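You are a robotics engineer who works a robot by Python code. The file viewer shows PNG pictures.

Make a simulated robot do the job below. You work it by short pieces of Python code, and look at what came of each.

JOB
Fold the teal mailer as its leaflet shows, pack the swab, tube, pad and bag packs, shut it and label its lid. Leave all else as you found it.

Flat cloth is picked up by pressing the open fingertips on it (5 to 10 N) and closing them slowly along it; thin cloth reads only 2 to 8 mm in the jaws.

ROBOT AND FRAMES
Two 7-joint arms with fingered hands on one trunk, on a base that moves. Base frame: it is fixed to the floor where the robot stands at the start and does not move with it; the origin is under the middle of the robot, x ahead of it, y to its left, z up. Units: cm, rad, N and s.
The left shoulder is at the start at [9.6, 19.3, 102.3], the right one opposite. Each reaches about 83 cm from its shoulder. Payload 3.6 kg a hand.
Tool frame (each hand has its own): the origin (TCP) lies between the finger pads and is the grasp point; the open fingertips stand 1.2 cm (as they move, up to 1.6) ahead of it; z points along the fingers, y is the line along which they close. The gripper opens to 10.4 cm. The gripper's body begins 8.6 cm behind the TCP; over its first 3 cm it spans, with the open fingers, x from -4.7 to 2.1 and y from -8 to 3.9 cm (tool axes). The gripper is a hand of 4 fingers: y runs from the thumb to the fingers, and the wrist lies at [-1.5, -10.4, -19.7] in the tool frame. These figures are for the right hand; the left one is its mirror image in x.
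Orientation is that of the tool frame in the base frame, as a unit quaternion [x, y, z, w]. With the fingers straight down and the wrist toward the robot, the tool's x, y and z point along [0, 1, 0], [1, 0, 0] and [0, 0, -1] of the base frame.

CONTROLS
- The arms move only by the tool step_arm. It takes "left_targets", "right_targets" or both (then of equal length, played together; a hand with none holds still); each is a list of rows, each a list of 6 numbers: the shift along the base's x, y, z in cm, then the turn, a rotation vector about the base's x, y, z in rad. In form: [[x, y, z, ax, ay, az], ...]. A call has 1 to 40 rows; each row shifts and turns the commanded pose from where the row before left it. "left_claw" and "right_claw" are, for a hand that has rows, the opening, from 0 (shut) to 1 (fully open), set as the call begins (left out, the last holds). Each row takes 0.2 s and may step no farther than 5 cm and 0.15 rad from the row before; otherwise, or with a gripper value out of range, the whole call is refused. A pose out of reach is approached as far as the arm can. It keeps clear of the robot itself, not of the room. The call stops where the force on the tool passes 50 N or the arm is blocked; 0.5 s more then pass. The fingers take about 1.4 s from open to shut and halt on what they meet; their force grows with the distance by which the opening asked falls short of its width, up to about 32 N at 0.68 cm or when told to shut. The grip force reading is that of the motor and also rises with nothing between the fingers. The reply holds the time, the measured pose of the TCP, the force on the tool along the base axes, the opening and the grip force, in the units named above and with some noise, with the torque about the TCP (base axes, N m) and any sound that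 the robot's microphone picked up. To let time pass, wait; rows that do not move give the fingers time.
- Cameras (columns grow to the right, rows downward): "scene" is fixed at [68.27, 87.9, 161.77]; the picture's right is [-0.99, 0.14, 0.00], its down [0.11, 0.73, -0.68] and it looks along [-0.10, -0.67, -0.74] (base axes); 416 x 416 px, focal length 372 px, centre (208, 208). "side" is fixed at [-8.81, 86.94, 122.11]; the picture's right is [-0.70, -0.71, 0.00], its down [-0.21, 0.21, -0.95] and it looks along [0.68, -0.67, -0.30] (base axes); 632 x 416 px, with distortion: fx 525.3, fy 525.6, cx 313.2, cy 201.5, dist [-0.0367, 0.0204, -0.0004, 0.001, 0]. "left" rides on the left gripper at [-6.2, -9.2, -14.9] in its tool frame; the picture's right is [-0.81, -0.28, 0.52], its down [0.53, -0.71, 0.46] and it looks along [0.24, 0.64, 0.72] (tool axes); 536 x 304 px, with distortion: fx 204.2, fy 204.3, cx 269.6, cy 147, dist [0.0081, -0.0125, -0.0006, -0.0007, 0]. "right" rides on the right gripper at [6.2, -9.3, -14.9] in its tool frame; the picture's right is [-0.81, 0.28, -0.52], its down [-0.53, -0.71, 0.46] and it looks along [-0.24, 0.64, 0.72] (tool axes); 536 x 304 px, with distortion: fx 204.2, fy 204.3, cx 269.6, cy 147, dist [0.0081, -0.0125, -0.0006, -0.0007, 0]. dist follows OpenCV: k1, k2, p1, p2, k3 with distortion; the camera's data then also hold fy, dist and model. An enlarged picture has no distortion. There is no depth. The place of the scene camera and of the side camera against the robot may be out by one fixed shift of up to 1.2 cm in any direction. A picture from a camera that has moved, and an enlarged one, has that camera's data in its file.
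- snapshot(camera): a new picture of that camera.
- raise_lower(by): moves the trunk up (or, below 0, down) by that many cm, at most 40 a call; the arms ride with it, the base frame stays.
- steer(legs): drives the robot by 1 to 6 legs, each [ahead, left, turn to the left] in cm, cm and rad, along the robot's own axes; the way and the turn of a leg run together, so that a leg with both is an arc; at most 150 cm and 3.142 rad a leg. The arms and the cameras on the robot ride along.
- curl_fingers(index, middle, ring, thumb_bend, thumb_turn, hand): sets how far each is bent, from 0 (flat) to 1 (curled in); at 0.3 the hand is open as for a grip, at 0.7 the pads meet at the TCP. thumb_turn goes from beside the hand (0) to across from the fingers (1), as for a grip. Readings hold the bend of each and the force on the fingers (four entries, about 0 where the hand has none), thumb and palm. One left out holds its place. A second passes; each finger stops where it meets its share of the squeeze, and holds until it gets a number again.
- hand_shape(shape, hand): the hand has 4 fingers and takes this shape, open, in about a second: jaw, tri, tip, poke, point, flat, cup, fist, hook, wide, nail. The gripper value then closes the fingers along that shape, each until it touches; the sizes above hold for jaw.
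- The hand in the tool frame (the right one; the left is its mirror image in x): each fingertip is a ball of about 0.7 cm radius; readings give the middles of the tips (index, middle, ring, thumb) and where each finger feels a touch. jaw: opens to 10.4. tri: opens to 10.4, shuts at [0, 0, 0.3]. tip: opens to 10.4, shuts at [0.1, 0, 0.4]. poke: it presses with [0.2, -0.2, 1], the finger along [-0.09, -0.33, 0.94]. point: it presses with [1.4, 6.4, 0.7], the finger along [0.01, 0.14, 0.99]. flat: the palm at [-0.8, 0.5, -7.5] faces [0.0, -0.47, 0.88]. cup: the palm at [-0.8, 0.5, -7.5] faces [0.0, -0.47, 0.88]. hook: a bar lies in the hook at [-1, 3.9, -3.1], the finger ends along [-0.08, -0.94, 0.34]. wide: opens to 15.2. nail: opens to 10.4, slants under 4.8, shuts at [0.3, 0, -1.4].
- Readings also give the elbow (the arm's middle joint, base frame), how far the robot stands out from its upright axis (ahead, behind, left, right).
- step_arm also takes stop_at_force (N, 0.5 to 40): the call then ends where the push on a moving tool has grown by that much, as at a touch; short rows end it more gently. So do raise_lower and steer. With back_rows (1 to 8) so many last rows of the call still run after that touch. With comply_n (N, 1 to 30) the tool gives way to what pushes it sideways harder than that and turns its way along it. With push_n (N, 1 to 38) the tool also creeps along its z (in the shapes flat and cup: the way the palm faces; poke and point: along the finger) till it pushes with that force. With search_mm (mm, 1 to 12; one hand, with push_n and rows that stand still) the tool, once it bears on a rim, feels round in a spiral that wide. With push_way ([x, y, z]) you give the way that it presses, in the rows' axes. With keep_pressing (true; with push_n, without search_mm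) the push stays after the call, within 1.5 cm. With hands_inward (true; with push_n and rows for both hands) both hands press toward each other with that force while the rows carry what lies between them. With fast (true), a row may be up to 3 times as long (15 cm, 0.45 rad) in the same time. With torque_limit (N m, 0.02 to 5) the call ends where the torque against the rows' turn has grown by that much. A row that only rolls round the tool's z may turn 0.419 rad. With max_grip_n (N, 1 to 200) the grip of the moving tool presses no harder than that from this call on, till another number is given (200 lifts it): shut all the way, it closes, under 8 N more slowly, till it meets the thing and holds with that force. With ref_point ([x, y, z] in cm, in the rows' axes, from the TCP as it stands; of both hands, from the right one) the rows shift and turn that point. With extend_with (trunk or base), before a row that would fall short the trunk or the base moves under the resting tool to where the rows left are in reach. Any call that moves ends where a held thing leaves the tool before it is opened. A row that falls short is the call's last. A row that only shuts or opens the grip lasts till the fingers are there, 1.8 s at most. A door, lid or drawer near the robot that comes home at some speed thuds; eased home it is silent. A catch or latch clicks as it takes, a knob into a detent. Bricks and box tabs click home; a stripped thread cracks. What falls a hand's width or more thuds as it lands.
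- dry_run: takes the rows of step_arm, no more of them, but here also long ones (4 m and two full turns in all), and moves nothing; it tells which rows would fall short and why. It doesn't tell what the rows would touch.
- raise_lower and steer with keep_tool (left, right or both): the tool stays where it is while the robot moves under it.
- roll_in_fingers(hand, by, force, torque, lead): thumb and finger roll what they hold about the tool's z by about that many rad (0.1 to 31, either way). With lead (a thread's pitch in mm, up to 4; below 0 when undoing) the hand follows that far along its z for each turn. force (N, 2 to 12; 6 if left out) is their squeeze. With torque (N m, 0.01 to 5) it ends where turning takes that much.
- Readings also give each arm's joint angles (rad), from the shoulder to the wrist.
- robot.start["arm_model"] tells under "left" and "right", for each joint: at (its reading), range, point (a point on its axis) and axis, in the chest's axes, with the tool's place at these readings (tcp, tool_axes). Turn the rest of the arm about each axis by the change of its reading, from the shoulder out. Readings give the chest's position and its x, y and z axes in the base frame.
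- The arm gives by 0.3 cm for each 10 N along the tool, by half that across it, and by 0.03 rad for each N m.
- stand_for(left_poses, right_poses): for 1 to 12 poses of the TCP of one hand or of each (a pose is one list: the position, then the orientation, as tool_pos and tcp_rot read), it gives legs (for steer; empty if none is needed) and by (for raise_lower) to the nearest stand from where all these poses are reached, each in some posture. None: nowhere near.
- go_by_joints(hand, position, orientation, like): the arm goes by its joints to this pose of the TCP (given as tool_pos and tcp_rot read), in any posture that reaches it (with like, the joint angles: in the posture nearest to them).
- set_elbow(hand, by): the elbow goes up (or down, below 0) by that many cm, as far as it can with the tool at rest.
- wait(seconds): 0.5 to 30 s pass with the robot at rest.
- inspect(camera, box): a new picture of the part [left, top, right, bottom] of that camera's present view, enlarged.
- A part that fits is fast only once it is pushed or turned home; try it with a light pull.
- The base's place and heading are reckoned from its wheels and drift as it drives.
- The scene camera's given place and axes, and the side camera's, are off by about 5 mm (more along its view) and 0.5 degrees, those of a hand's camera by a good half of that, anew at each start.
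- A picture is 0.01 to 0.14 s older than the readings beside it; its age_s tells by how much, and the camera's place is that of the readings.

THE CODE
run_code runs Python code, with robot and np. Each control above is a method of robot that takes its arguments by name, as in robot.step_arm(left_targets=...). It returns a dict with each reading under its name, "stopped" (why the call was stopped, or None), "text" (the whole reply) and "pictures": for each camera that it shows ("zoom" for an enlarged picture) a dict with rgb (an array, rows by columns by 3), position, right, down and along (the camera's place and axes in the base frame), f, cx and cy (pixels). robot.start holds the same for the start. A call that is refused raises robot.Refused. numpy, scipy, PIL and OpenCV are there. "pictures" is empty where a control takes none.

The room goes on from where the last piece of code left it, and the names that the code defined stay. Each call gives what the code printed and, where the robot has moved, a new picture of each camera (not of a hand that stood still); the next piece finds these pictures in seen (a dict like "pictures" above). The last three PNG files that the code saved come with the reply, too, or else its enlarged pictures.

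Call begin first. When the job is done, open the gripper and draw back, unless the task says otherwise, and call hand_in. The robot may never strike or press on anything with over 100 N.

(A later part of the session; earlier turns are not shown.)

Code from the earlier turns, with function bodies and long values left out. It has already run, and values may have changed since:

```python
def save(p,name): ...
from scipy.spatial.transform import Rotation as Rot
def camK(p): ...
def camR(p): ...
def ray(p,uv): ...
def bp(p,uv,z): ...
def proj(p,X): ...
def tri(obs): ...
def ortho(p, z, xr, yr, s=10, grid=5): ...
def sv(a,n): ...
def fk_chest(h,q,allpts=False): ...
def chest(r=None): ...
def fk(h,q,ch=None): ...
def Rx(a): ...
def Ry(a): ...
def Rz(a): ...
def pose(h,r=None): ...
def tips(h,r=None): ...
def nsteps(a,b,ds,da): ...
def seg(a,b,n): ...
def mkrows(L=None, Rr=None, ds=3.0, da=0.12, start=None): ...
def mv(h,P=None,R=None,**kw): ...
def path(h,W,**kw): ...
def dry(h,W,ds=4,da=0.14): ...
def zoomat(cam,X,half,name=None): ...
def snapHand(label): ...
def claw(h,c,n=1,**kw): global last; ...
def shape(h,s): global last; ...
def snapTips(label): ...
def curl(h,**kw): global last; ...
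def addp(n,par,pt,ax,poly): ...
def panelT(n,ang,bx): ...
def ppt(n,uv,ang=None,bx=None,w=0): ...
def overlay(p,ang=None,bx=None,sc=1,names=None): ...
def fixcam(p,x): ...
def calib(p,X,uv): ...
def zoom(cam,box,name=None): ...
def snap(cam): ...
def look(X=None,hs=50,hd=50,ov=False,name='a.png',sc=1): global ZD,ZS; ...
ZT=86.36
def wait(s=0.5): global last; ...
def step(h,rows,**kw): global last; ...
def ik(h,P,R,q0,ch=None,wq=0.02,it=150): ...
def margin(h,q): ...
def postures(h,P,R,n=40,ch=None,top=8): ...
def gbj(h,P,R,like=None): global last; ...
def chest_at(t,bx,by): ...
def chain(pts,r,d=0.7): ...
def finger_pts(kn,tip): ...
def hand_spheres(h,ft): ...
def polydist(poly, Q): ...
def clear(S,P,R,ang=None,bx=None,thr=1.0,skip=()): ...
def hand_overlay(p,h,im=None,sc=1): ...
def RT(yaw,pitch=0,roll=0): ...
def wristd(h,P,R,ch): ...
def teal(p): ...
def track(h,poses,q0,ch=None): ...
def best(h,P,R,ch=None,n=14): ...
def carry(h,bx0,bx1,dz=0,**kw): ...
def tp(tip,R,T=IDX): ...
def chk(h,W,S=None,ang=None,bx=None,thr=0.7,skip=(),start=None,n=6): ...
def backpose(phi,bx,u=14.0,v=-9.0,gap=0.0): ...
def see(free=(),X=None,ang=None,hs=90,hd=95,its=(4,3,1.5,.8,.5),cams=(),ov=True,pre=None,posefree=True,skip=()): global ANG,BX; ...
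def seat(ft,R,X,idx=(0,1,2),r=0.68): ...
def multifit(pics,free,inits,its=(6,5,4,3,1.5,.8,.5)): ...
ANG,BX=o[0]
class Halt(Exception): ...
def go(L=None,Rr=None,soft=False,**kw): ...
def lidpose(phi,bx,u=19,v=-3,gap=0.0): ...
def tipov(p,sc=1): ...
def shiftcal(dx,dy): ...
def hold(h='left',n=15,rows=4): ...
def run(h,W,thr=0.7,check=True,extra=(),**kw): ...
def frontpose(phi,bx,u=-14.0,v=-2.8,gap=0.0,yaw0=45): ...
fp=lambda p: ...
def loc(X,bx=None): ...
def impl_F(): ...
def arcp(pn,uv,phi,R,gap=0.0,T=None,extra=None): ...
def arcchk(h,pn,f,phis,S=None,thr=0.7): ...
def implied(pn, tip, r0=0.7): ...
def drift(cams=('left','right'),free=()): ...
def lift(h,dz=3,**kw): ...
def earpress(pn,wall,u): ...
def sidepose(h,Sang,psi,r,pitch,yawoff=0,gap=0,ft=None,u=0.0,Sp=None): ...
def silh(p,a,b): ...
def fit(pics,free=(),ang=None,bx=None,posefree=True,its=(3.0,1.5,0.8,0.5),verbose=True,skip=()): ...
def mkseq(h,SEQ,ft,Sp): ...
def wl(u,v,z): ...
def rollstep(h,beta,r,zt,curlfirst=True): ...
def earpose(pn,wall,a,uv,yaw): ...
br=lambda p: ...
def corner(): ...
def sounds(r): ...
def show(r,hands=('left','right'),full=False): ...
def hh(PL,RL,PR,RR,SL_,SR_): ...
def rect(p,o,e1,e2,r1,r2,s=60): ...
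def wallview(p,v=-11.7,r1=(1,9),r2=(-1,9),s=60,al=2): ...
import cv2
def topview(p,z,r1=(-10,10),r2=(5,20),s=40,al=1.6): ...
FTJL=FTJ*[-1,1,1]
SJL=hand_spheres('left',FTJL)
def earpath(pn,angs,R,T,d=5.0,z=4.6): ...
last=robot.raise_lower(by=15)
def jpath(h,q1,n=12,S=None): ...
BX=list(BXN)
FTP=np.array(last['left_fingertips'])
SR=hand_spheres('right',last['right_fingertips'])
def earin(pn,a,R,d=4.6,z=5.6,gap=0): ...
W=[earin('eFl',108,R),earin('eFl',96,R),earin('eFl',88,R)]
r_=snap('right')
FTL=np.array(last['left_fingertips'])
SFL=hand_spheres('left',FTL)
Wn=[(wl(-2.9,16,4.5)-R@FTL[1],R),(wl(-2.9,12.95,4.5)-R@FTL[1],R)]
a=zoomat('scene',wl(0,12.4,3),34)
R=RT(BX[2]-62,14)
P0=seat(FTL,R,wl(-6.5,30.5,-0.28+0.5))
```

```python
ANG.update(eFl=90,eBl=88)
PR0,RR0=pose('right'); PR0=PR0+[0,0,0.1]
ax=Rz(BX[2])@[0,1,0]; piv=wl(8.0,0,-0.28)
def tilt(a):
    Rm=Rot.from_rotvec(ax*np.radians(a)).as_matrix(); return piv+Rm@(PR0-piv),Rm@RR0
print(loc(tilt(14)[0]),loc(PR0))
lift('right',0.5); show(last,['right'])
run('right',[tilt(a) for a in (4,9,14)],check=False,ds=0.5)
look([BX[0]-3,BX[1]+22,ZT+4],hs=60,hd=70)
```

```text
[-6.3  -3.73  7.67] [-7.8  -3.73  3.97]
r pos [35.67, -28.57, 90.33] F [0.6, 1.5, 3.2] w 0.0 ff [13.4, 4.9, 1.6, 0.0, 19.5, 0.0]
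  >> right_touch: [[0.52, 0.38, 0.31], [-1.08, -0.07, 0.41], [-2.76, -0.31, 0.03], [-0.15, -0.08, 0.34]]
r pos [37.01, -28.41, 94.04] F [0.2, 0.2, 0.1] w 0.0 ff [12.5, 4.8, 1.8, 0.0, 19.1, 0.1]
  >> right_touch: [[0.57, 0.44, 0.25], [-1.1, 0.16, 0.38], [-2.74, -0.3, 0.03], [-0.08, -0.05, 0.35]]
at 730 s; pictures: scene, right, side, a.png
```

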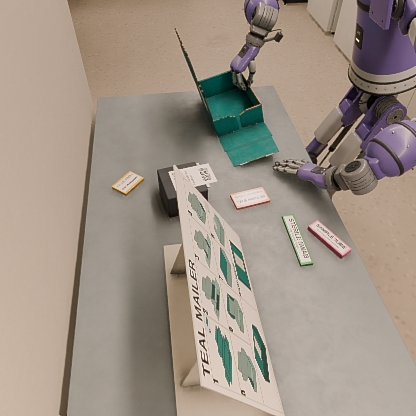

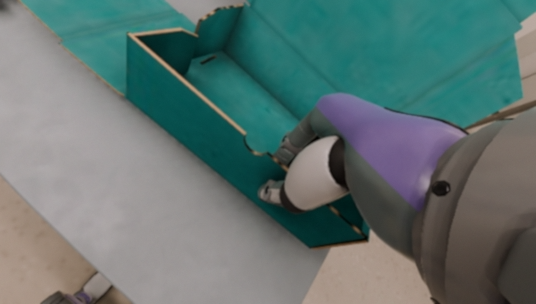

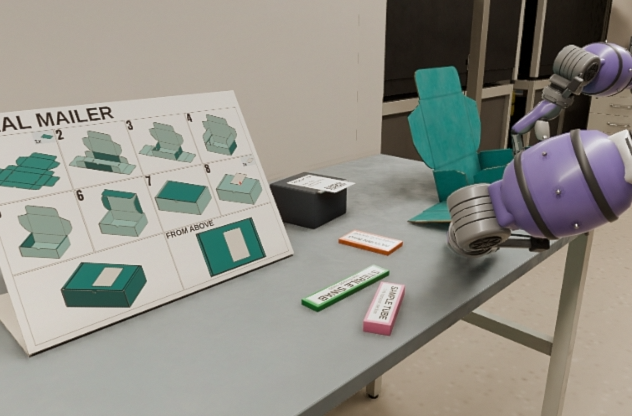

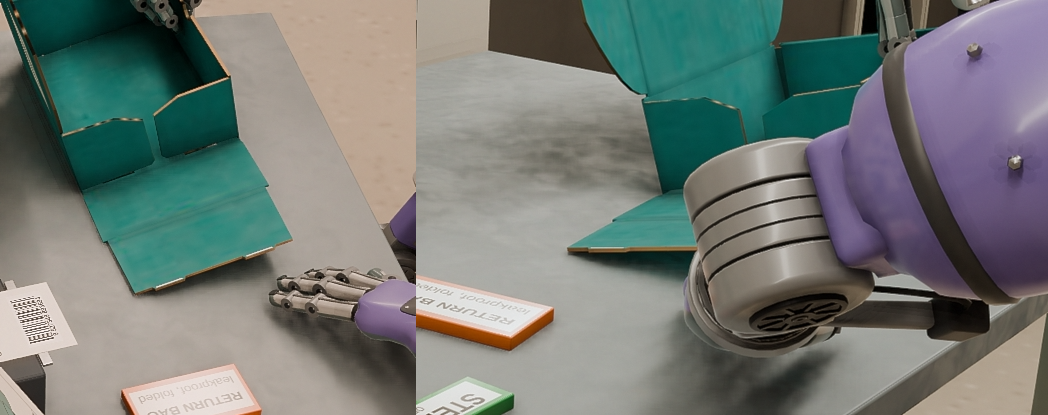

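```python
R=RT(BX[2]-62,14)
P1=seat(FTL,R,wl(-5.0,24.8,-0.28+0.4))
mv('left',P1,R,ds=0.8,stop_at_force=4); print(np.round(loc(tips('left')),1))
path('right',[tilt(a) for a in (9,4,0.5)],ds=0.5)
hold('right',13)
ANG.update(Sl=10)
pics=see(free=('Sl','B'),X=[BX[0]-1,BX[1]+10,94],its=(3,2,1,.6),hs=75,hd=85)
```

```text
l pos [30.18, 7.26, 82.61] F [0.5, -0.2, 0.0] w 9.58 ff [0.1, 0.3, 0.0, 0.0, 0.1, 0.1]
[[ -7.2  24.1   1. ]
 [ -4.7  24.1   0.7]
 [ -3.1  26.    0.9]
 [-11.7  26.5   2.2]]
r pos [35.9, -28.49, 90.42] F [0.9, -0.1, 1.5] w 0.0 ff [12.9, 4.8, 1.9, 0.0, 19.2, 0.0]
  >> right_touch: [[0.41, 0.38, 0.26], [-1.07, 0.15, 0.44], [-2.72, -0.22, -0.02], [-0.05, -0.09, 0.28]]
r pos [35.79, -28.53, 90.4] F [-0.9, -2.2, 12.7] w 0.0 ff [13.4, 4.9, 1.8, 0.1, 21.8, 0.0]
  >> right_touch: [[0.49, 0.29, 0.31], [-1.12, 0.03, 0.34], [-2.67, -0.34, 0.03], [-0.28, -0.06, 0.29]]
fit bx [ 43.49 -23.81   5.44] {'Sl': 15.1, 'B': 85.8} n [209, 104] med 0.06
at 736 s; pictures: scene, right, left, side, a.png
```

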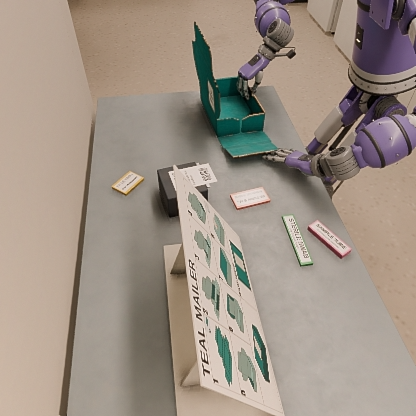

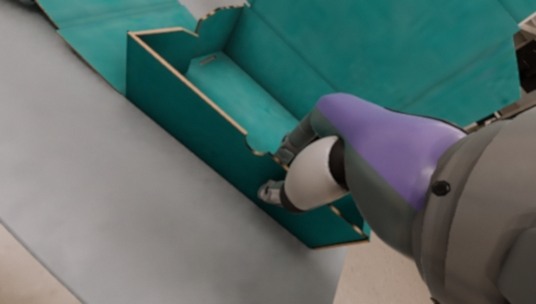

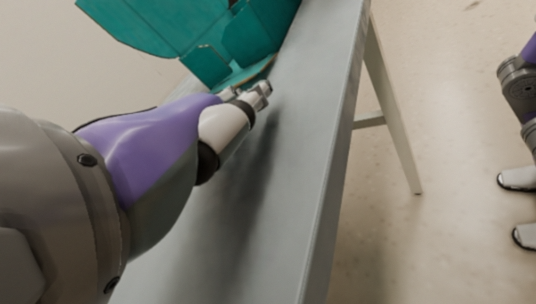

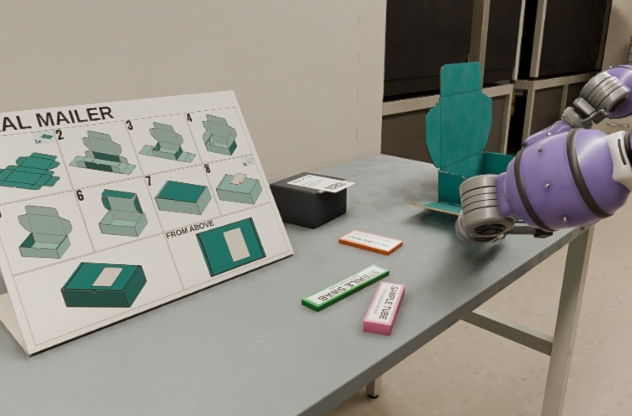

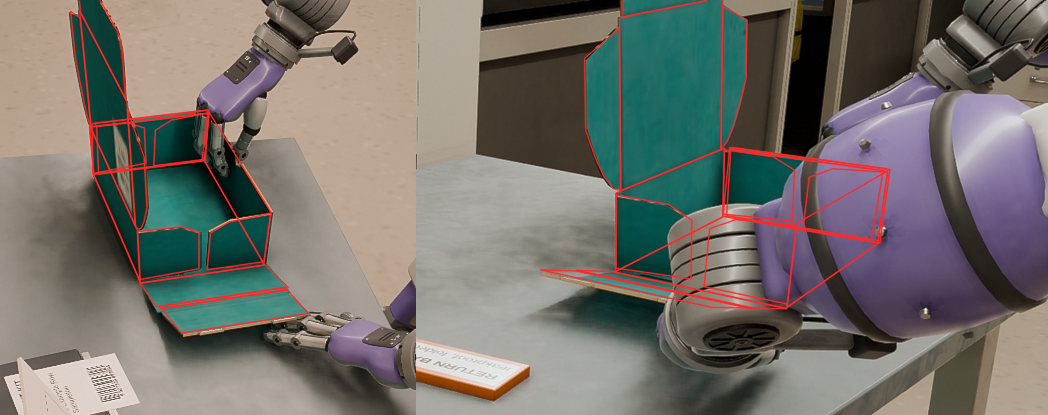

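```python
SQ=[(25,4,14,26,-4),(38,4,16,22,-3),(52,4,18,16,-2),(66,4,20,10,-1),(80,4,20,5,0),(90,4,20,0,0)]
WA=[sidepose('left',s,0,r,p,yo,ft=FTL,u=u,Sp=SFL) for s,r,p,yo,u in SQ]
for w,a in WA: print(np.round(loc(w[0]+w[1]@FTL[1]),1),clear(SFL,*w,ang=a,thr=0.8))
W=[w for w,a in WA]
run('left',W[:3],check=False,extra=W[3:],ds=0.8,da=0.05,stop_at_force=7)
look([BX[0]-1,BX[1]+10,94],hs=75,hd=85,name='b.png')
path('left',W[3:],ds=0.8,da=0.05,stop_at_force=7); show(last,['right'])
pics=see(free=('Sl','Il','B'),ang={'Sl':88},X=[BX[0]-1,BX[1]+10,94],its=(2,1,.6),hs=75,hd=85)
```

```text
[-4.  24.2  3.2] [('index', 'Il', -0.0)]
[-3.  22.8  6.4] [('index', 'Il', -0.0), ('middle', 'Il', 0.3)]
[-2.  20.6  8.9] [('index', 'Il', 0.4), ('middle', 'Il', 0.0)]
[-1.  18.2 10.7] [('index', 'Il', 0.7), ('middle', 'Il', -0.0)]
[-0.  15.5 11.7] [('middle', 'Il', 0.0)]
[ 0.  13.4 12.1] [('middle', 'Il', 0.0)]
l pos [35.13, 5.08, 90.34] F [0.2, 1.4, -0.8] w 0.0 ff [0.1, 1.2, 0.1, 0.0, 0.1, 0.1]
  >> left_touch: [-, [0.68, 11.34, -1.78], -, -]
l pos [40.35, -1.38, 92.82] F [-1.0, 1.7, 0.7] w 0.0 ff [0.1, 0.8, 0.0, 0.0, 0.0, 0.0]
  >> left_touch: [-, [0.79, 11.39, -1.89], -, -]
r pos [35.81, -28.51, 90.39] F [-1.4, -2.1, 12.9] w 0.0 ff [13.4, 4.5, 2.4, 0.0, 22.2, 0.0]
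  >> right_touch: [[0.51, 0.29, 0.3], [-1.08, -0.06, 0.25], [-2.54, -0.22, 0.0], [-0.19, -0.11, 0.31]]
fit bx [ 43.44 -23.57   5.53] {'Sl': 85.2, 'Il': 8.4, 'B': 85.4} n [178, 134] med 0.06
at 746 s; pictures: scene, left, side, b.png, a.png
```

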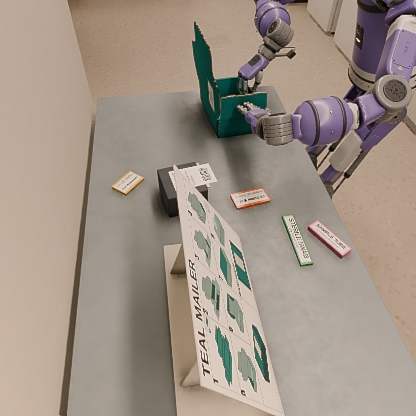

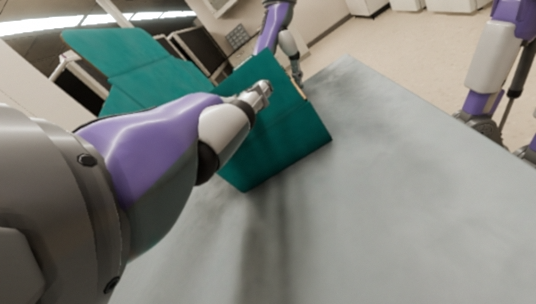

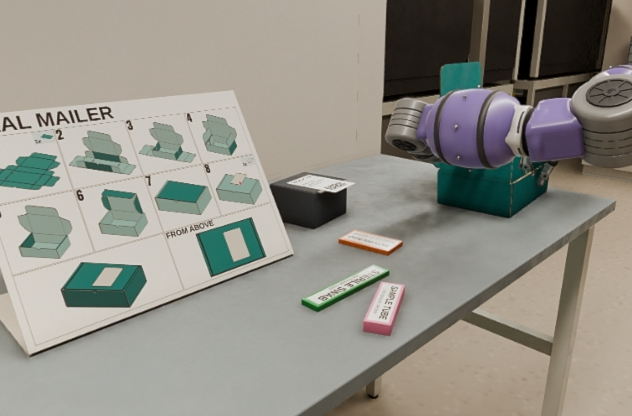

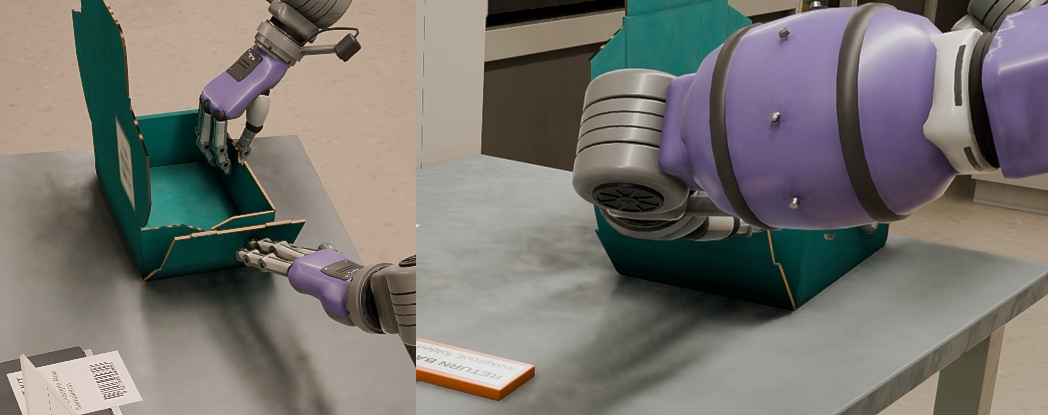

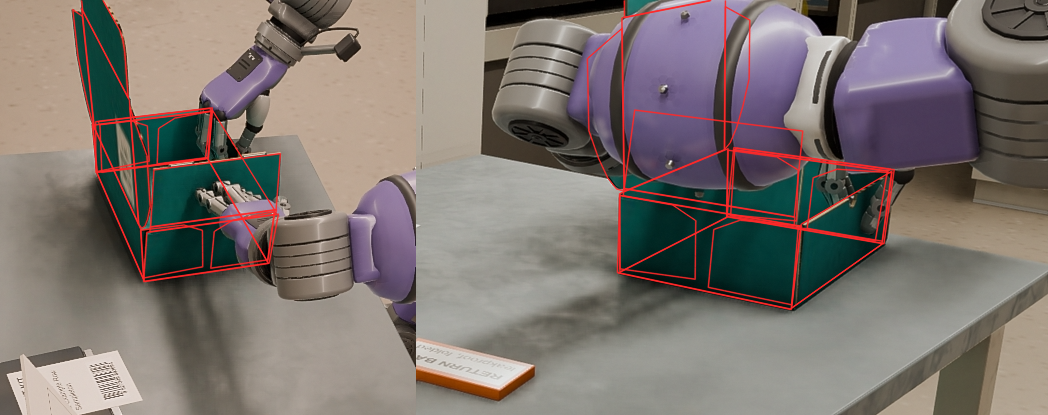

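```python
ANG.update(Il=0,Pl=0)
Wb=[sidepose('left',s,0,4,22,0,ft=FTL,u=0,Sp=SFL)[0] for s in (75,60,50)]
path('left',Wb,ds=1.2,quiet=True)
P,R=pose('left'); 
Rj=RT(BX[2]-86,38); Pj=wl(-1,30,7)
run('left',[(Pj,Rj)],check=False)
shape('left','jaw'); wait(1.0); print(last['left_fingertips'],last['left_joint angles'])
pics=see(free=('Sl','Il','B'),ang={'Sl':55},X=[BX[0]-1,BX[1]+10,94],its=(4,3,2,1,.6),hs=75,hd=85)
SQ2=[(52,0,4.5,42,4),(62,0,4.5,44,3),(75,0,5,46,2),(90,0,5,48,0),(90,25,5,46,0),(90,50,5,41,0),(90,75,5,33,0),(90,95,5,25,0)]
WA=[sidepose('left',s,p,r,pi,yo,ft=FTJL,Sp=SJL) for s,p,r,pi,yo in SQ2]
for w,a in WA: print(np.round(loc(w[0]+FTJL@w[1].T)[[1,3]],1).tolist(),clear(SJL,*w,ang=a,thr=0.8),hh(*w,*pose('right'),SJL,SR)[0])
print(dry('left',[w for w,a in WA]))
```

```text
l pos [39.53, 6.04, 93.54] F [-0.8, -0.1, 0.2] w 0.0 ff [0.0, 0.0, 0.0, 0.1, 0.1, 0.1]
[[-0.61, 5.81, 0.3], [1.13, 5.83, 0.46], [2.64, 5.94, 0.05], [0.06, -5.94, 0.12]] [1.215, 0.761, -0.483, 0.229, 2.028, -1.944, -2.059]
fit bx [ 43.49 -23.8    5.35] {'Sl': 47.7, 'Il': 6.4, 'B': 85.6} n [193, 115] med 0.09
[[0.0, 21.2, 9.1], [-1.7, 30.0, 1.3]] [('index', 'Il', 0.0), ('middle', 'Il', -0.0), ('ring', 'Il', 0.2)] (22.5, 'index', 'index')
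[[0.0, 19.2, 10.6], [-1.6, 27.9, 2.5]] [('index', 'Il', -0.0), ('middle', 'Il', 0.1), ('ring', 'Il', 0.1)] (20.5, 'index', 'palm')
[[-0.0, 16.7, 12.4], [-1.4, 25.1, 4.0]] [('index', 'Il', 0.0), ('middle', 'Il', 0.0), ('ring', 'Il', 0.2)] (18.1, 'index', 'palm')
[[-0.0, 13.4, 13.1], [-1.1, 21.5, 4.4]] [('index', 'Il', 0.1), ('middle', 'Il', 0.0), ('ring', 'Il', 0.2)] (14.9, 'index', 'palm')
[[0.0, 11.0, 13.0], [-1.1, 19.4, 4.6]] [('index', 'Il', 0.1), ('middle', 'Il', 0.0), ('ring', 'Il', 0.3)] (12.6, 'index', 'palm')
[[-0.0, 8.9, 12.0], [-1.1, 18.0, 4.3]] [('index', 'Il', 0.1), ('middle', 'Il', 0.0), ('ring', 'Il', 0.4)] (10.6, 'index', 'palm')
[[-0.0, 7.4, 10.2], [-1.1, 17.5, 3.9]] [('index', 'Il', 0.1), ('middle', 'Il', -0.0), ('ring', 'Il', 0.4)] (9.3, 'index', 'index')
[[0.0, 6.8, 8.4], [-1.1, 17.7, 3.6]] [('index', 'Il', 0.1), ('middle', 'Il', 0.0), ('ring', 'Il', 0.4)] (8.7, 'index', 'index')
every row is in reach
left fingertips at the last pose, as now bent (base frame): [[41.1, -17.0, 94.8], [42.8, -16.8, 94.7], [44.4, -16.6, 95.1], [40.7, -6.2, 90.0]]
at 753 s; pictures: scene, left, side, a.png
```

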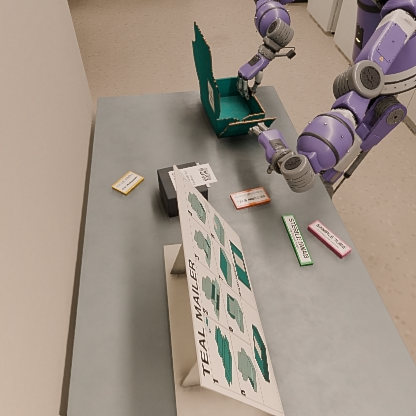

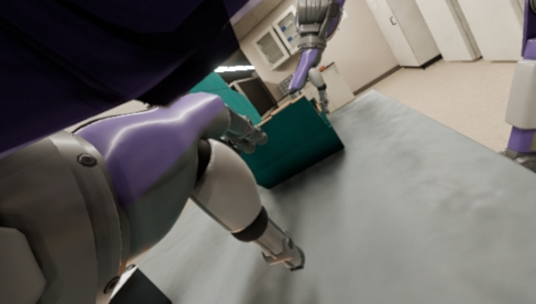

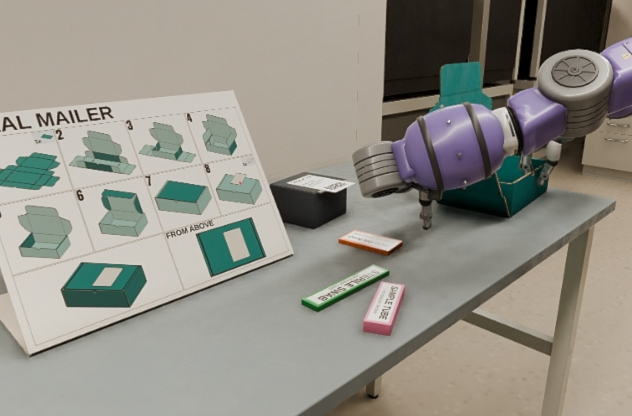

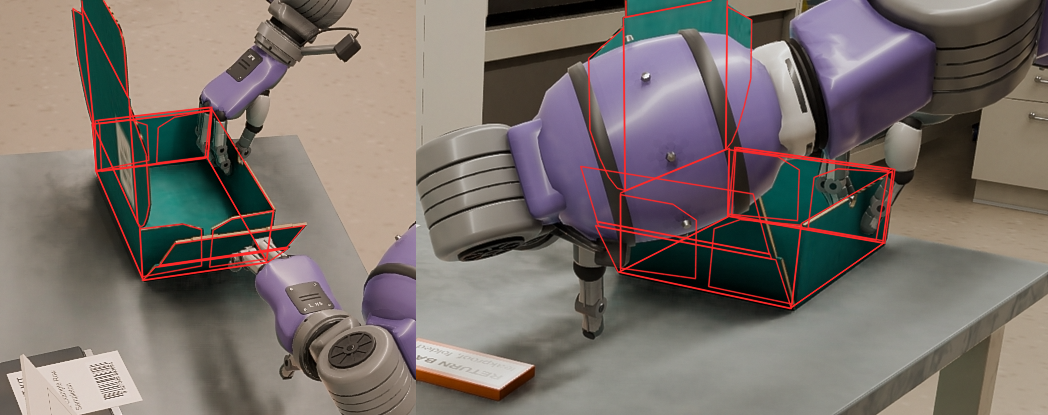

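```python
W=[w for w,a in WA]
path('left',W[:4],ds=0.8,da=0.05,stop_at_force=7)
path('left',W[4:6],ds=0.6,da=0.05,stop_at_force=9)
look([BX[0]-1,BX[1]+10,94],hs=60,hd=70,name='b.png'); show(last,['right'])
path('left',W[6:],ds=0.6,da=0.05,stop_at_force=9); show(last,['right'])
pics=see(free=('B',),ang={'Sl':90,'Pl':45,'Il':50},X=[BX[0]-1,BX[1]+10,94],its=(2,1,.6),hs=60,hd=70)
save(snap('right'),'c.png')
```

```text
l pos [40.6, -6.25, 95.28] F [-0.2, 0.1, -0.3] w 9.58 ff [0.0, 0.6, 0.1, 0.1, 0.0, 0.1]
  >> left_touch: [-, [0.82, 6.15, 1.25], -, -]
l pos [41.16, -10.25, 94.96] F [-0.4, 1.3, 1.9] w 9.6 ff [0.0, 2.0, 0.1, 0.0, 0.0, 0.1]
  >> left_touch: [-, [0.92, 6.24, 1.25], -, -]
r pos [36.06, -28.46, 90.33] F [0.0, -2.7, 11.4] w 0.0 ff [13.1, 5.3, 2.2, 0.0, 21.0, 0.1]
  >> right_touch: [[0.59, 0.34, 0.25], [-0.96, -0.05, 0.32], [-2.61, -0.28, -0.04], [-0.16, -0.13, 0.33]]
l pos [41.31, -11.75, 92.54] F [0.1, 0.0, 1.6] w 9.6 ff [0.3, 1.6, 0.0, 0.0, 0.1, 0.1]
  >> left_touch: [-, [0.96, 6.01, 1.02], -, -]
r pos [36.06, -28.46, 90.33] F [0.0, -1.9, 11.2] w 0.0 ff [13.2, 5.2, 2.2, 0.0, 21.1, 0.0]
  >> right_touch: [[0.59, 0.25, 0.29], [-1.0, 0.04, 0.28], [-2.58, -0.31, -0.02], [-0.15, -0.13, 0.28]]
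fit bx [ 43.42 -23.56   5.75] {'B': 85.4} n [157, 126] med 0.08
at 770 s; pictures: scene, left, side, b.png, a.png, c.png
```

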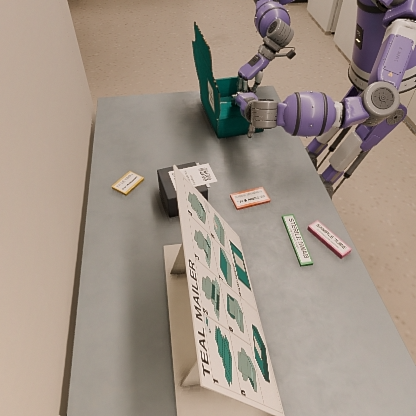

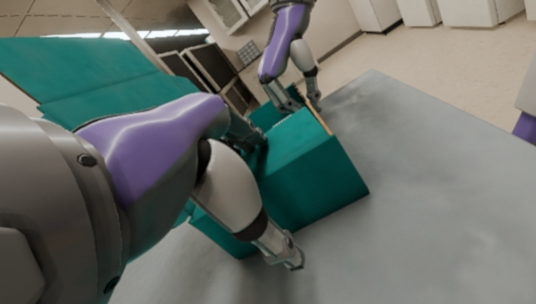

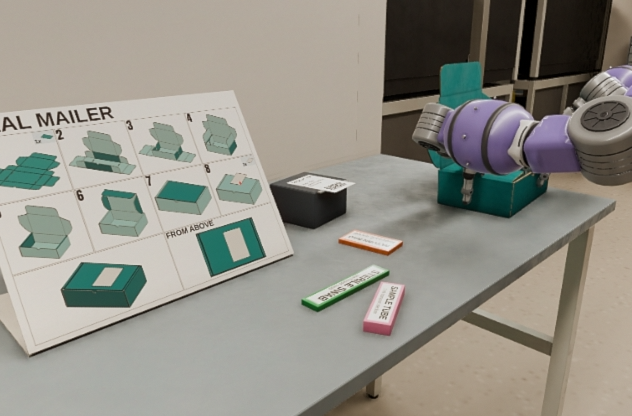

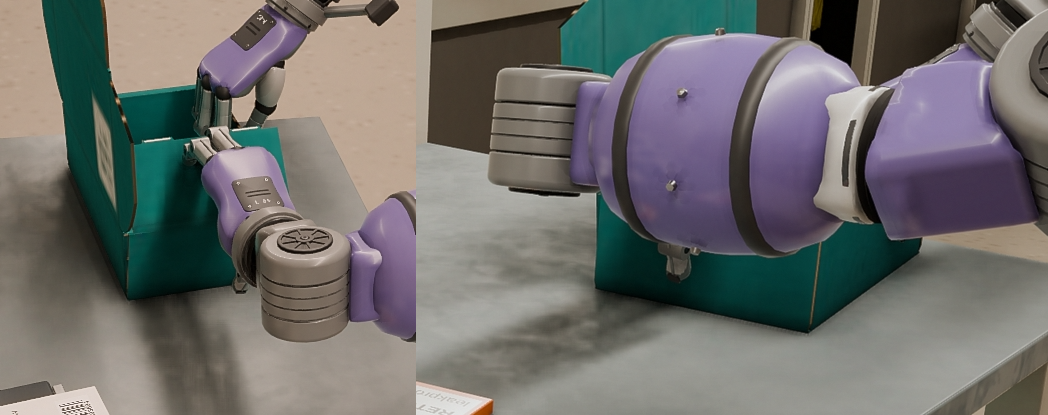

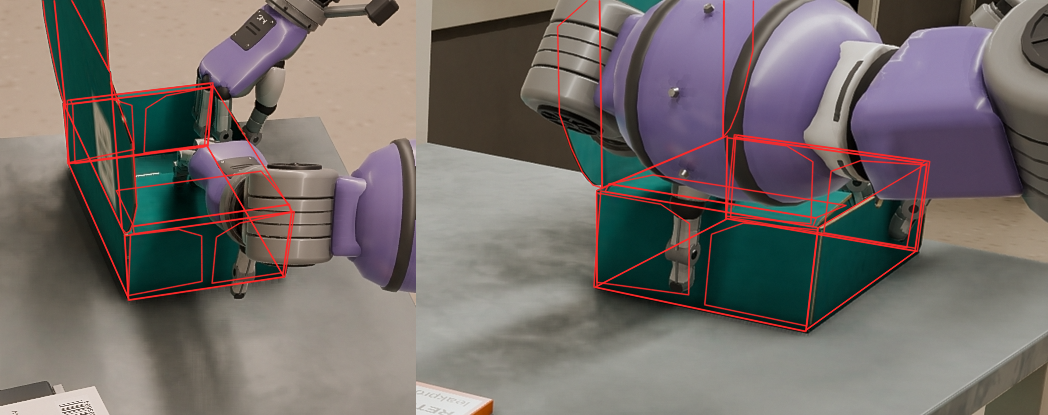

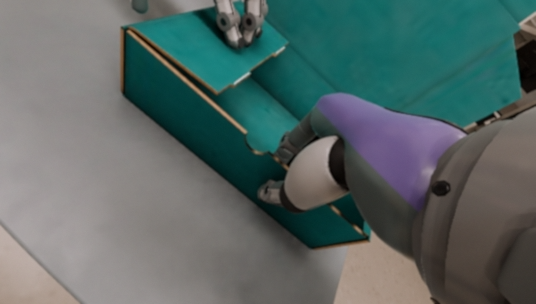

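```python
curl('left',thumb_bend=0.62); show(last,['left']); print(np.round(loc(tips('left')),1),last['left_fingertips'])
for b,zt in ((15,4.5),(30,4.0),(45,3.5)):
    rollstep('left',b,5,zt)
save(snap('right'),'c.png'); look([BX[0]-1,BX[1]+10,92],hs=50,hd=60)
```

```text
l pos [41.3, -11.73, 92.53] F [-0.3, 0.7, 1.1] w 6.29 ff [0.0, 1.4, 0.0, 0.1, 0.0, 0.0]
  >> left_touch: [-, [1.0, 5.96, 1.0], -, -]
[[-1.5  6.6  8.3]
 [ 0.2  6.5  8.4]
 [ 1.7  6.6  8.6]
 [-1.5 13.7  5.1]] [[-0.59, 5.76, 0.35], [1.16, 5.88, 0.34], [2.64, 5.94, 0.05], [-0.61, -1.97, 0.26]]
l pos [42.01, -12.03, 91.86] F [-0.3, -0.2, 1.8] w 5.69 ff [0.1, 1.7, 0.0, 0.0, 0.0, 0.0]
  >> left_touch: [-, [1.05, 5.07, 1.02], -, -]
   beta 15 bend 0.35 [0.35, 0.36, 0.35, 0.47, 0.98] [[0.8, 6.7, 7.1], [-0.8, 13.3, 4.5]]
l pos [41.69, -11.97, 91.16] F [0.0, 1.2, 2.0] w 5.49 ff [0.4, 1.4, 0.1, 0.0, 0.0, 0.0]
  >> left_touch: [[-0.69, 4.68, 0.88], [1.2, 4.55, 0.84], -, -]
   beta 30 bend 0.39 [0.36, 0.37, 0.38, 0.48, 0.98] [[0.5, 6.8, 5.9], [-1.1, 13.5, 4.0]]
l pos [41.83, -12.29, 90.61] F [-1.0, -1.3, 0.8] w 4.39 ff [0.5, 1.4, 0.1, 0.0, 0.0, 0.1]
  >> left_touch: [[-0.56, 3.47, 0.68], [1.15, 3.48, 0.82], -, -]
   beta 45 bend 0.45 [0.45, 0.45, 0.44, 0.54, 0.98] [[0.6, 7.3, 4.7], [-1.0, 13.2, 3.6]]
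at 780 s; pictures: scene, left, side, c.png, a.png
```

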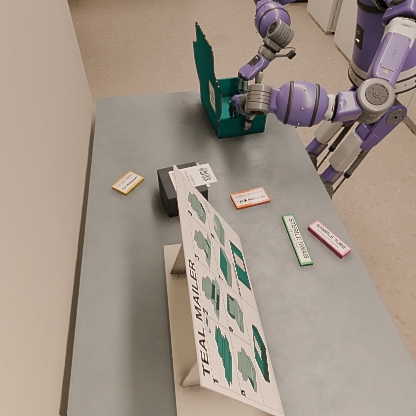

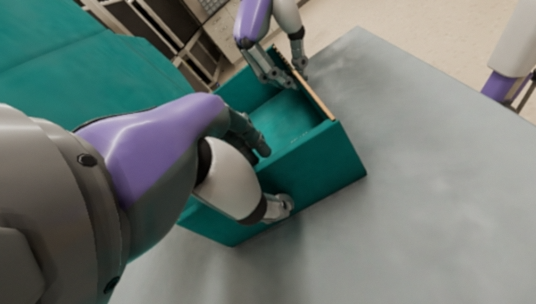

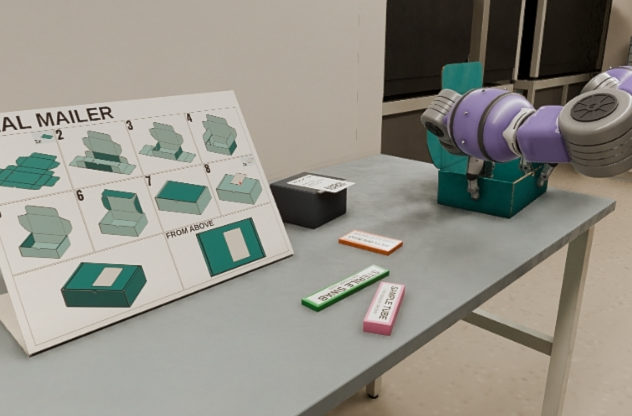

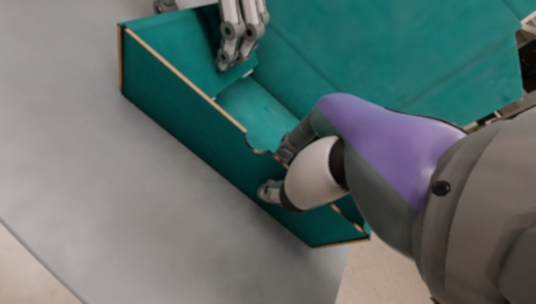

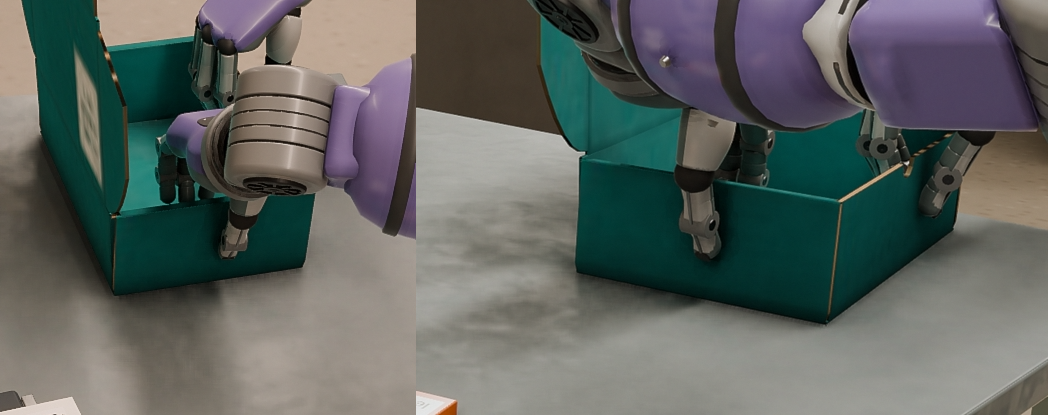

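```python
for b,zt in ((58,3.1),(70,2.8),(80,2.6),(90,2.5)):
    rollstep('left',b,5,zt)
show(last,['right'])
save(zoom('right',[90,0,330,136]),'c.png'); look([BX[0]-1,BX[1]+10,92],hs=50,hd=60)
```

```text
l pos [41.86, -12.15, 90.01] F [0.8, -1.7, 1.4] w 3.43 ff [0.7, 1.8, 0.1, 0.0, 0.0, 0.0]
  >> left_touch: [[-0.42, 2.55, 0.61], [1.13, 2.52, 0.65], -, -]
   beta 58 bend 0.51 [0.52, 0.52, 0.51, 0.6, 0.98] [[0.7, 8.5, 3.7], [-1.0, 13.4, 3.1]]
l pos [41.89, -12.41, 89.55] F [0.4, -2.5, -0.2] w 2.57 ff [0.7, 1.6, 0.1, 0.0, 0.0, 0.0]
  >> left_touch: [[-0.59, 1.59, 0.45], [1.09, 1.54, 0.59], -, -]
   beta 70 bend 0.58 [0.59, 0.58, 0.57, 0.61, 0.98] [[0.7, 9.0, 2.9], [-1.0, 13.1, 2.7]]
l pos [42.09, -12.51, 89.49] F [-0.6, -8.1, 2.6] w 2.14 ff [2.1, 3.0, 3.3, 0.0, 0.7, 0.1]
  >> left_touch: [[-0.71, 1.2, 0.55], [1.08, 1.13, 0.78], [2.68, 0.87, 0.22], [-0.51, -1.33, 0.39]]
   beta 80 bend 0.64 [0.62, 0.62, 0.65, 0.62, 0.98] [[0.9, 9.4, 2.6], [-0.8, 13.1, 2.6]]
l pos [41.83, -12.46, 89.59] F [0.4, -8.6, 7.3] w 2.13 ff [5.3, 6.0, 3.3, 0.1, 3.1, 0.0]
  >> left_touch: [[-0.68, 1.24, 0.82], [1.05, 1.12, 0.74], [2.91, 0.91, 0.25], [0.1, -1.32, 0.25]]
   beta 90 bend 0.71 [0.61, 0.62, 0.65, 0.63, 1.0] [[0.7, 9.6, 2.6], [-0.4, 13.1, 3.0]]
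r pos [35.95, -28.28, 90.16] F [1.3, 4.1, 12.6] w 0.0 ff [15.9, 5.4, 1.9, 0.0, 21.9, 0.1]
  >> right_touch: [[0.64, 0.38, 0.24], [-1.07, 0.11, 0.39], [-2.76, -0.16, 0.11], [-0.13, -0.1, 0.33]]
at 788 s; pictures: scene, left, side, c.png, a.png
```

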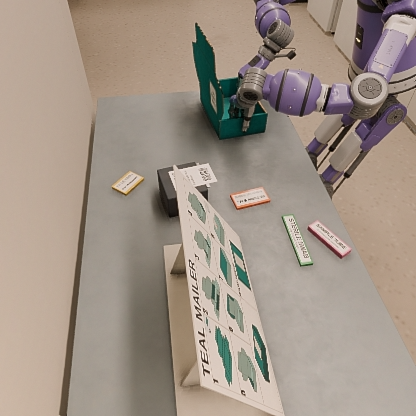

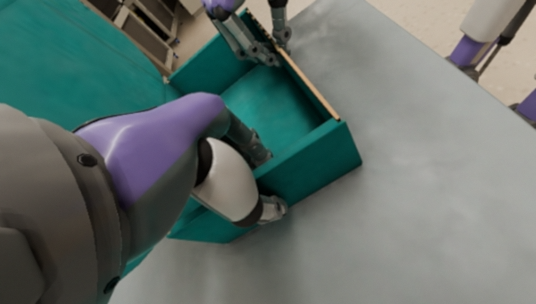

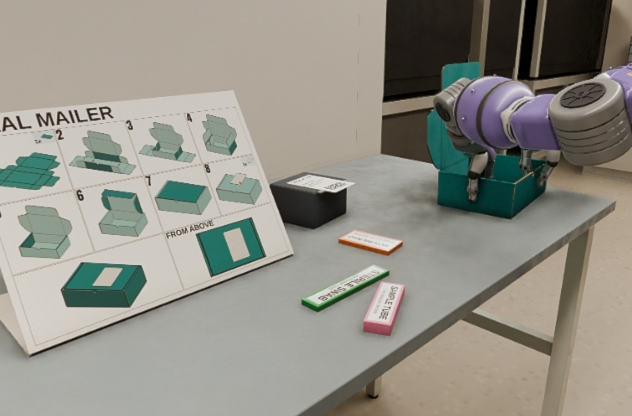

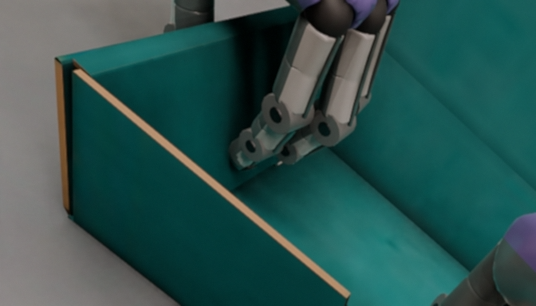

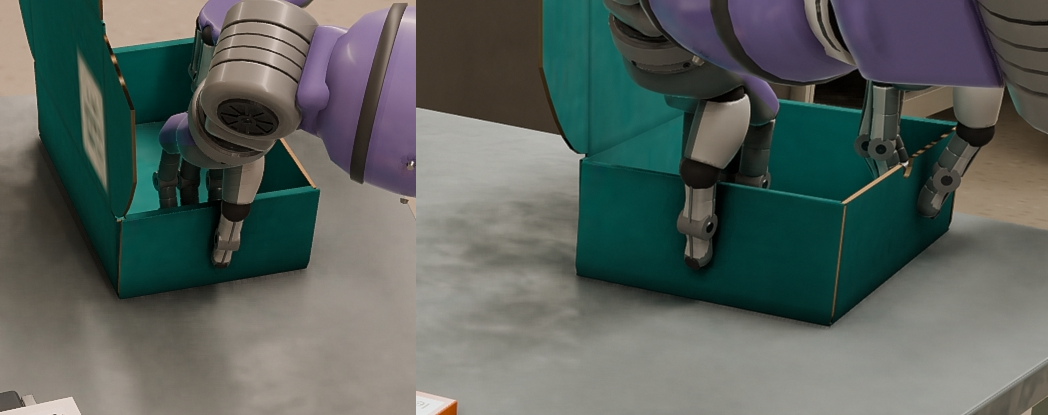

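```python
p=zoom('right',[105,10,185,55]); p2=zoom('right',[170,50,270,107])
sv(np.vstack([cv2.convertScaleAbs(cv2.resize(x['rgb'],None,fx=1.6,fy=1.6,interpolation=cv2.INTER_CUBIC),alpha=1.8) for x in (p,p2)]),'c.png')
a=zoomat('side',wl(-7.5,12,7),14); b=zoomat('scene',wl(7.5,12,7),10); 
sv(cv2.convertScaleAbs(np.hstack([a['rgb'][:416],b['rgb'][:416]]),alpha=1.6),'b.png')
p=zoom('left',[270,95,380,157]); sv(cv2.convertScaleAbs(cv2.resize(p['rgb'],None,fx=1.6,fy=1.6,interpolation=cv2.INTER_CUBIC),alpha=1.8),'a.png')
```

```text
Traceback (most recent call last):
  File "code131", line 4, in <module>
    sv(cv2.convertScaleAbs(np.hstack([a['rgb'][:416],b['rgb'][:416]]),alpha=1.6),'b.png')
                           ~~~~~~~~~^^^^^^^^^^^^^^^^^^^^^^^^^^^^^^^^^
ValueError: all the input array dimensions except for the concatenation axis must match exactly, but along dimension 0, the array at index 0 has size 415 and the array at index 1 has size 416
at 788 s; pictures: c.png
```

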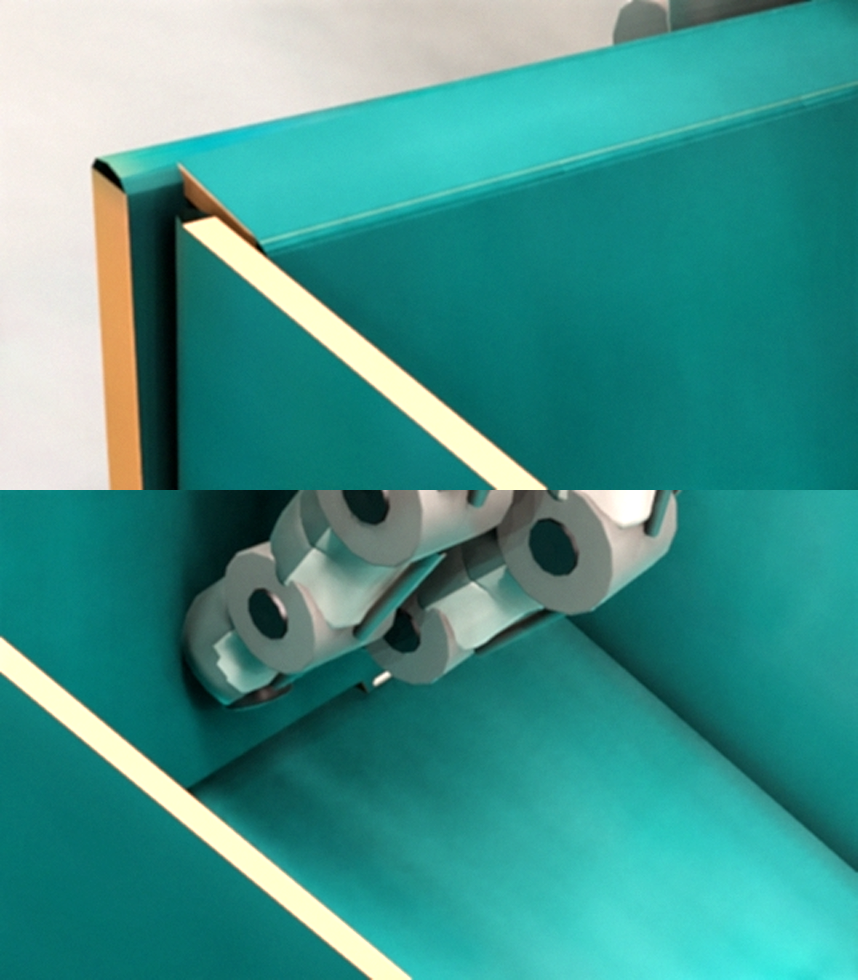

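```python
print(loc(pose('left')[0]))
P,R=pose('left'); Rn=RT(BX[2]-90-3,0); Pn=wl(-0.5,11.75,3.0)
rows=seg((P,R),(Pn,Rn),4); rows=[list(r) for r in rows]+[[0]*6]*6
r=step('left',rows,left_claw=0,max_grip_n=200); show(r); print(np.round(loc(tips('left')),1))
save(zoom('right',[90,0,330,136]),'c.png'); look([BX[0]-1,BX[1]+10,92],hs=50,hd=60)
```

```text
[-0.47 11.2   3.23]
l pos [41.64, -11.76, 89.23] F [0.9, -4.3, 7.0] w 0.65 ff [19.9, 7.8, 2.7, 0.1, 25.8, 0.0]
r pos [35.95, -28.3, 90.15] F [1.4, 3.1, 12.6] w 0.0 ff [15.9, 5.8, 1.6, 0.1, 22.8, 0.0]
  >> left_touch: [[-0.74, 0.55, 0.41], [0.91, 0.36, 0.27], [2.61, 0.35, -0.25], [0.0, -0.38, 0.08]]
  >> right_touch: [[0.58, 0.38, 0.31], [-1.15, 0.14, 0.35], [-2.69, -0.13, 0.04], [-0.13, -0.09, 0.28]]
[[-1.4 11.1  2.5]
 [ 0.5 11.   2.5]
 [ 2.1 11.   3. ]
 [-0.6 12.8  2.8]]
at 790 s; pictures: scene, left, side, c.png, a.png
```

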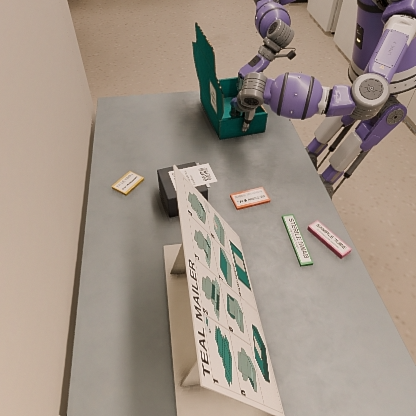

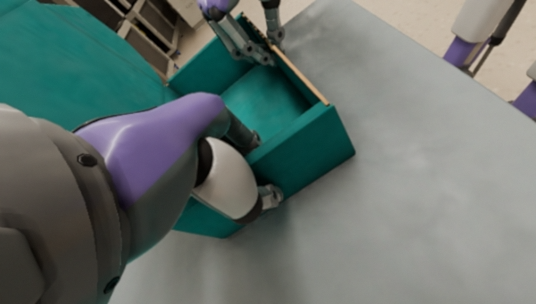

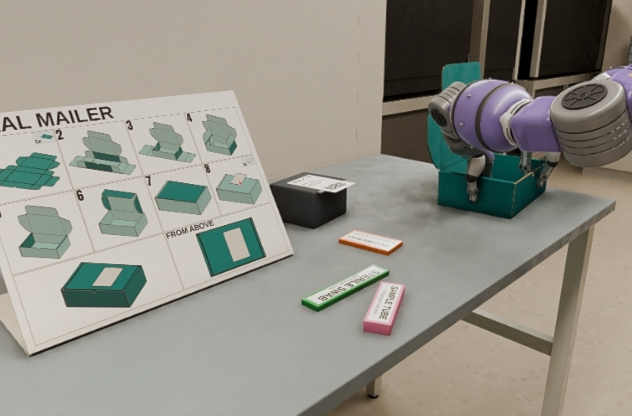

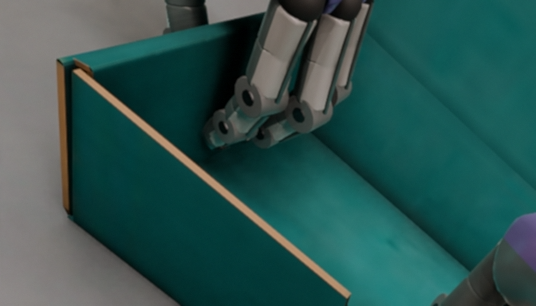

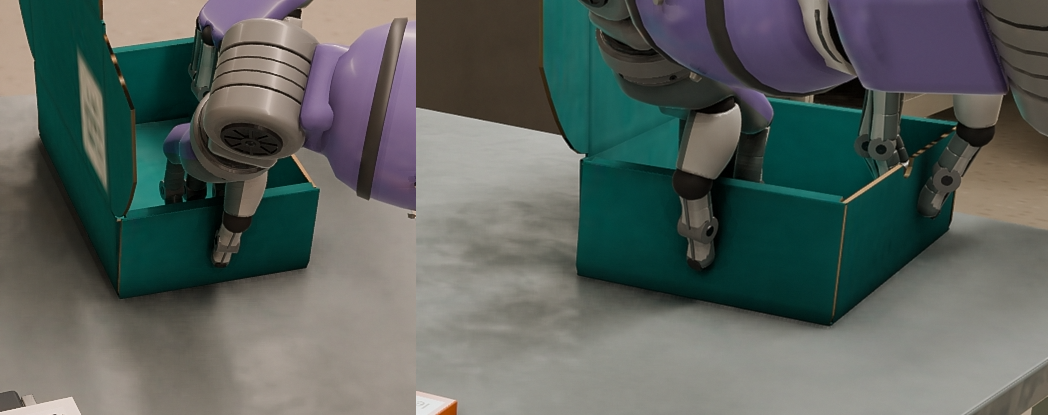

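```python
for n in (14,24):
    r=step('left',[[0]*6]*4,push_n=n,push_way=[0,0,-1],keep_pressing=(n<20)); show(r); print(np.round(loc(tips('left')),1))
save(zoom('right',[90,0,330,136]),'c.png'); look([BX[0]-1,BX[1]+10,92],hs=50,hd=60)
```

```text
l pos [41.66, -11.77, 89.18] F [-0.5, -4.1, 13.7] w 0.69 ff [19.9, 8.0, 3.2, 0.1, 27.8, 0.0]
r pos [35.95, -28.33, 90.14] F [1.7, 2.7, 12.5] w 0.0 ff [16.1, 6.3, 1.8, 0.1, 22.7, 0.1]
  >> left_touch: [[-0.73, 0.59, 0.38], [1.01, 0.53, 0.32], [2.65, 0.36, -0.3], [0.01, -0.53, 0.14]]
  >> right_touch: [[0.6, 0.36, 0.32], [-0.9, 0.06, 0.3], [-2.73, -0.18, -0.01], [-0.11, -0.05, 0.29]]
[[-1.4 11.   2.4]
 [ 0.5 11.   2.4]
 [ 2.1 11.   3. ]
 [-0.6 12.8  2.7]]
l pos [41.63, -11.72, 89.19] F [-2.5, -2.2, 26.0] w 0.69 ff [20.9, 9.3, 2.3, 0.0, 31.0, 0.0]
r pos [35.94, -28.33, 90.14] F [2.9, 4.2, 12.6] w 0.0 ff [16.6, 6.3, 2.0, 0.0, 21.7, 0.0]
  >> left_touch: [[-0.73, 0.47, 0.33], [0.99, 0.4, 0.24], [2.75, 0.32, -0.1], [-0.02, -0.5, 0.09]]
  >> right_touch: [[0.61, 0.43, 0.3], [-0.98, 0.13, 0.3], [-2.73, -0.22, -0.05], [-0.07, -0.11, 0.26]]
[[-1.4 11.1  2.4]
 [ 0.4 11.   2.6]
 [ 2.2 11.1  2.9]
 [-0.6 12.9  2.7]]
at 792 s; pictures: scene, side, c.png, a.png
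```

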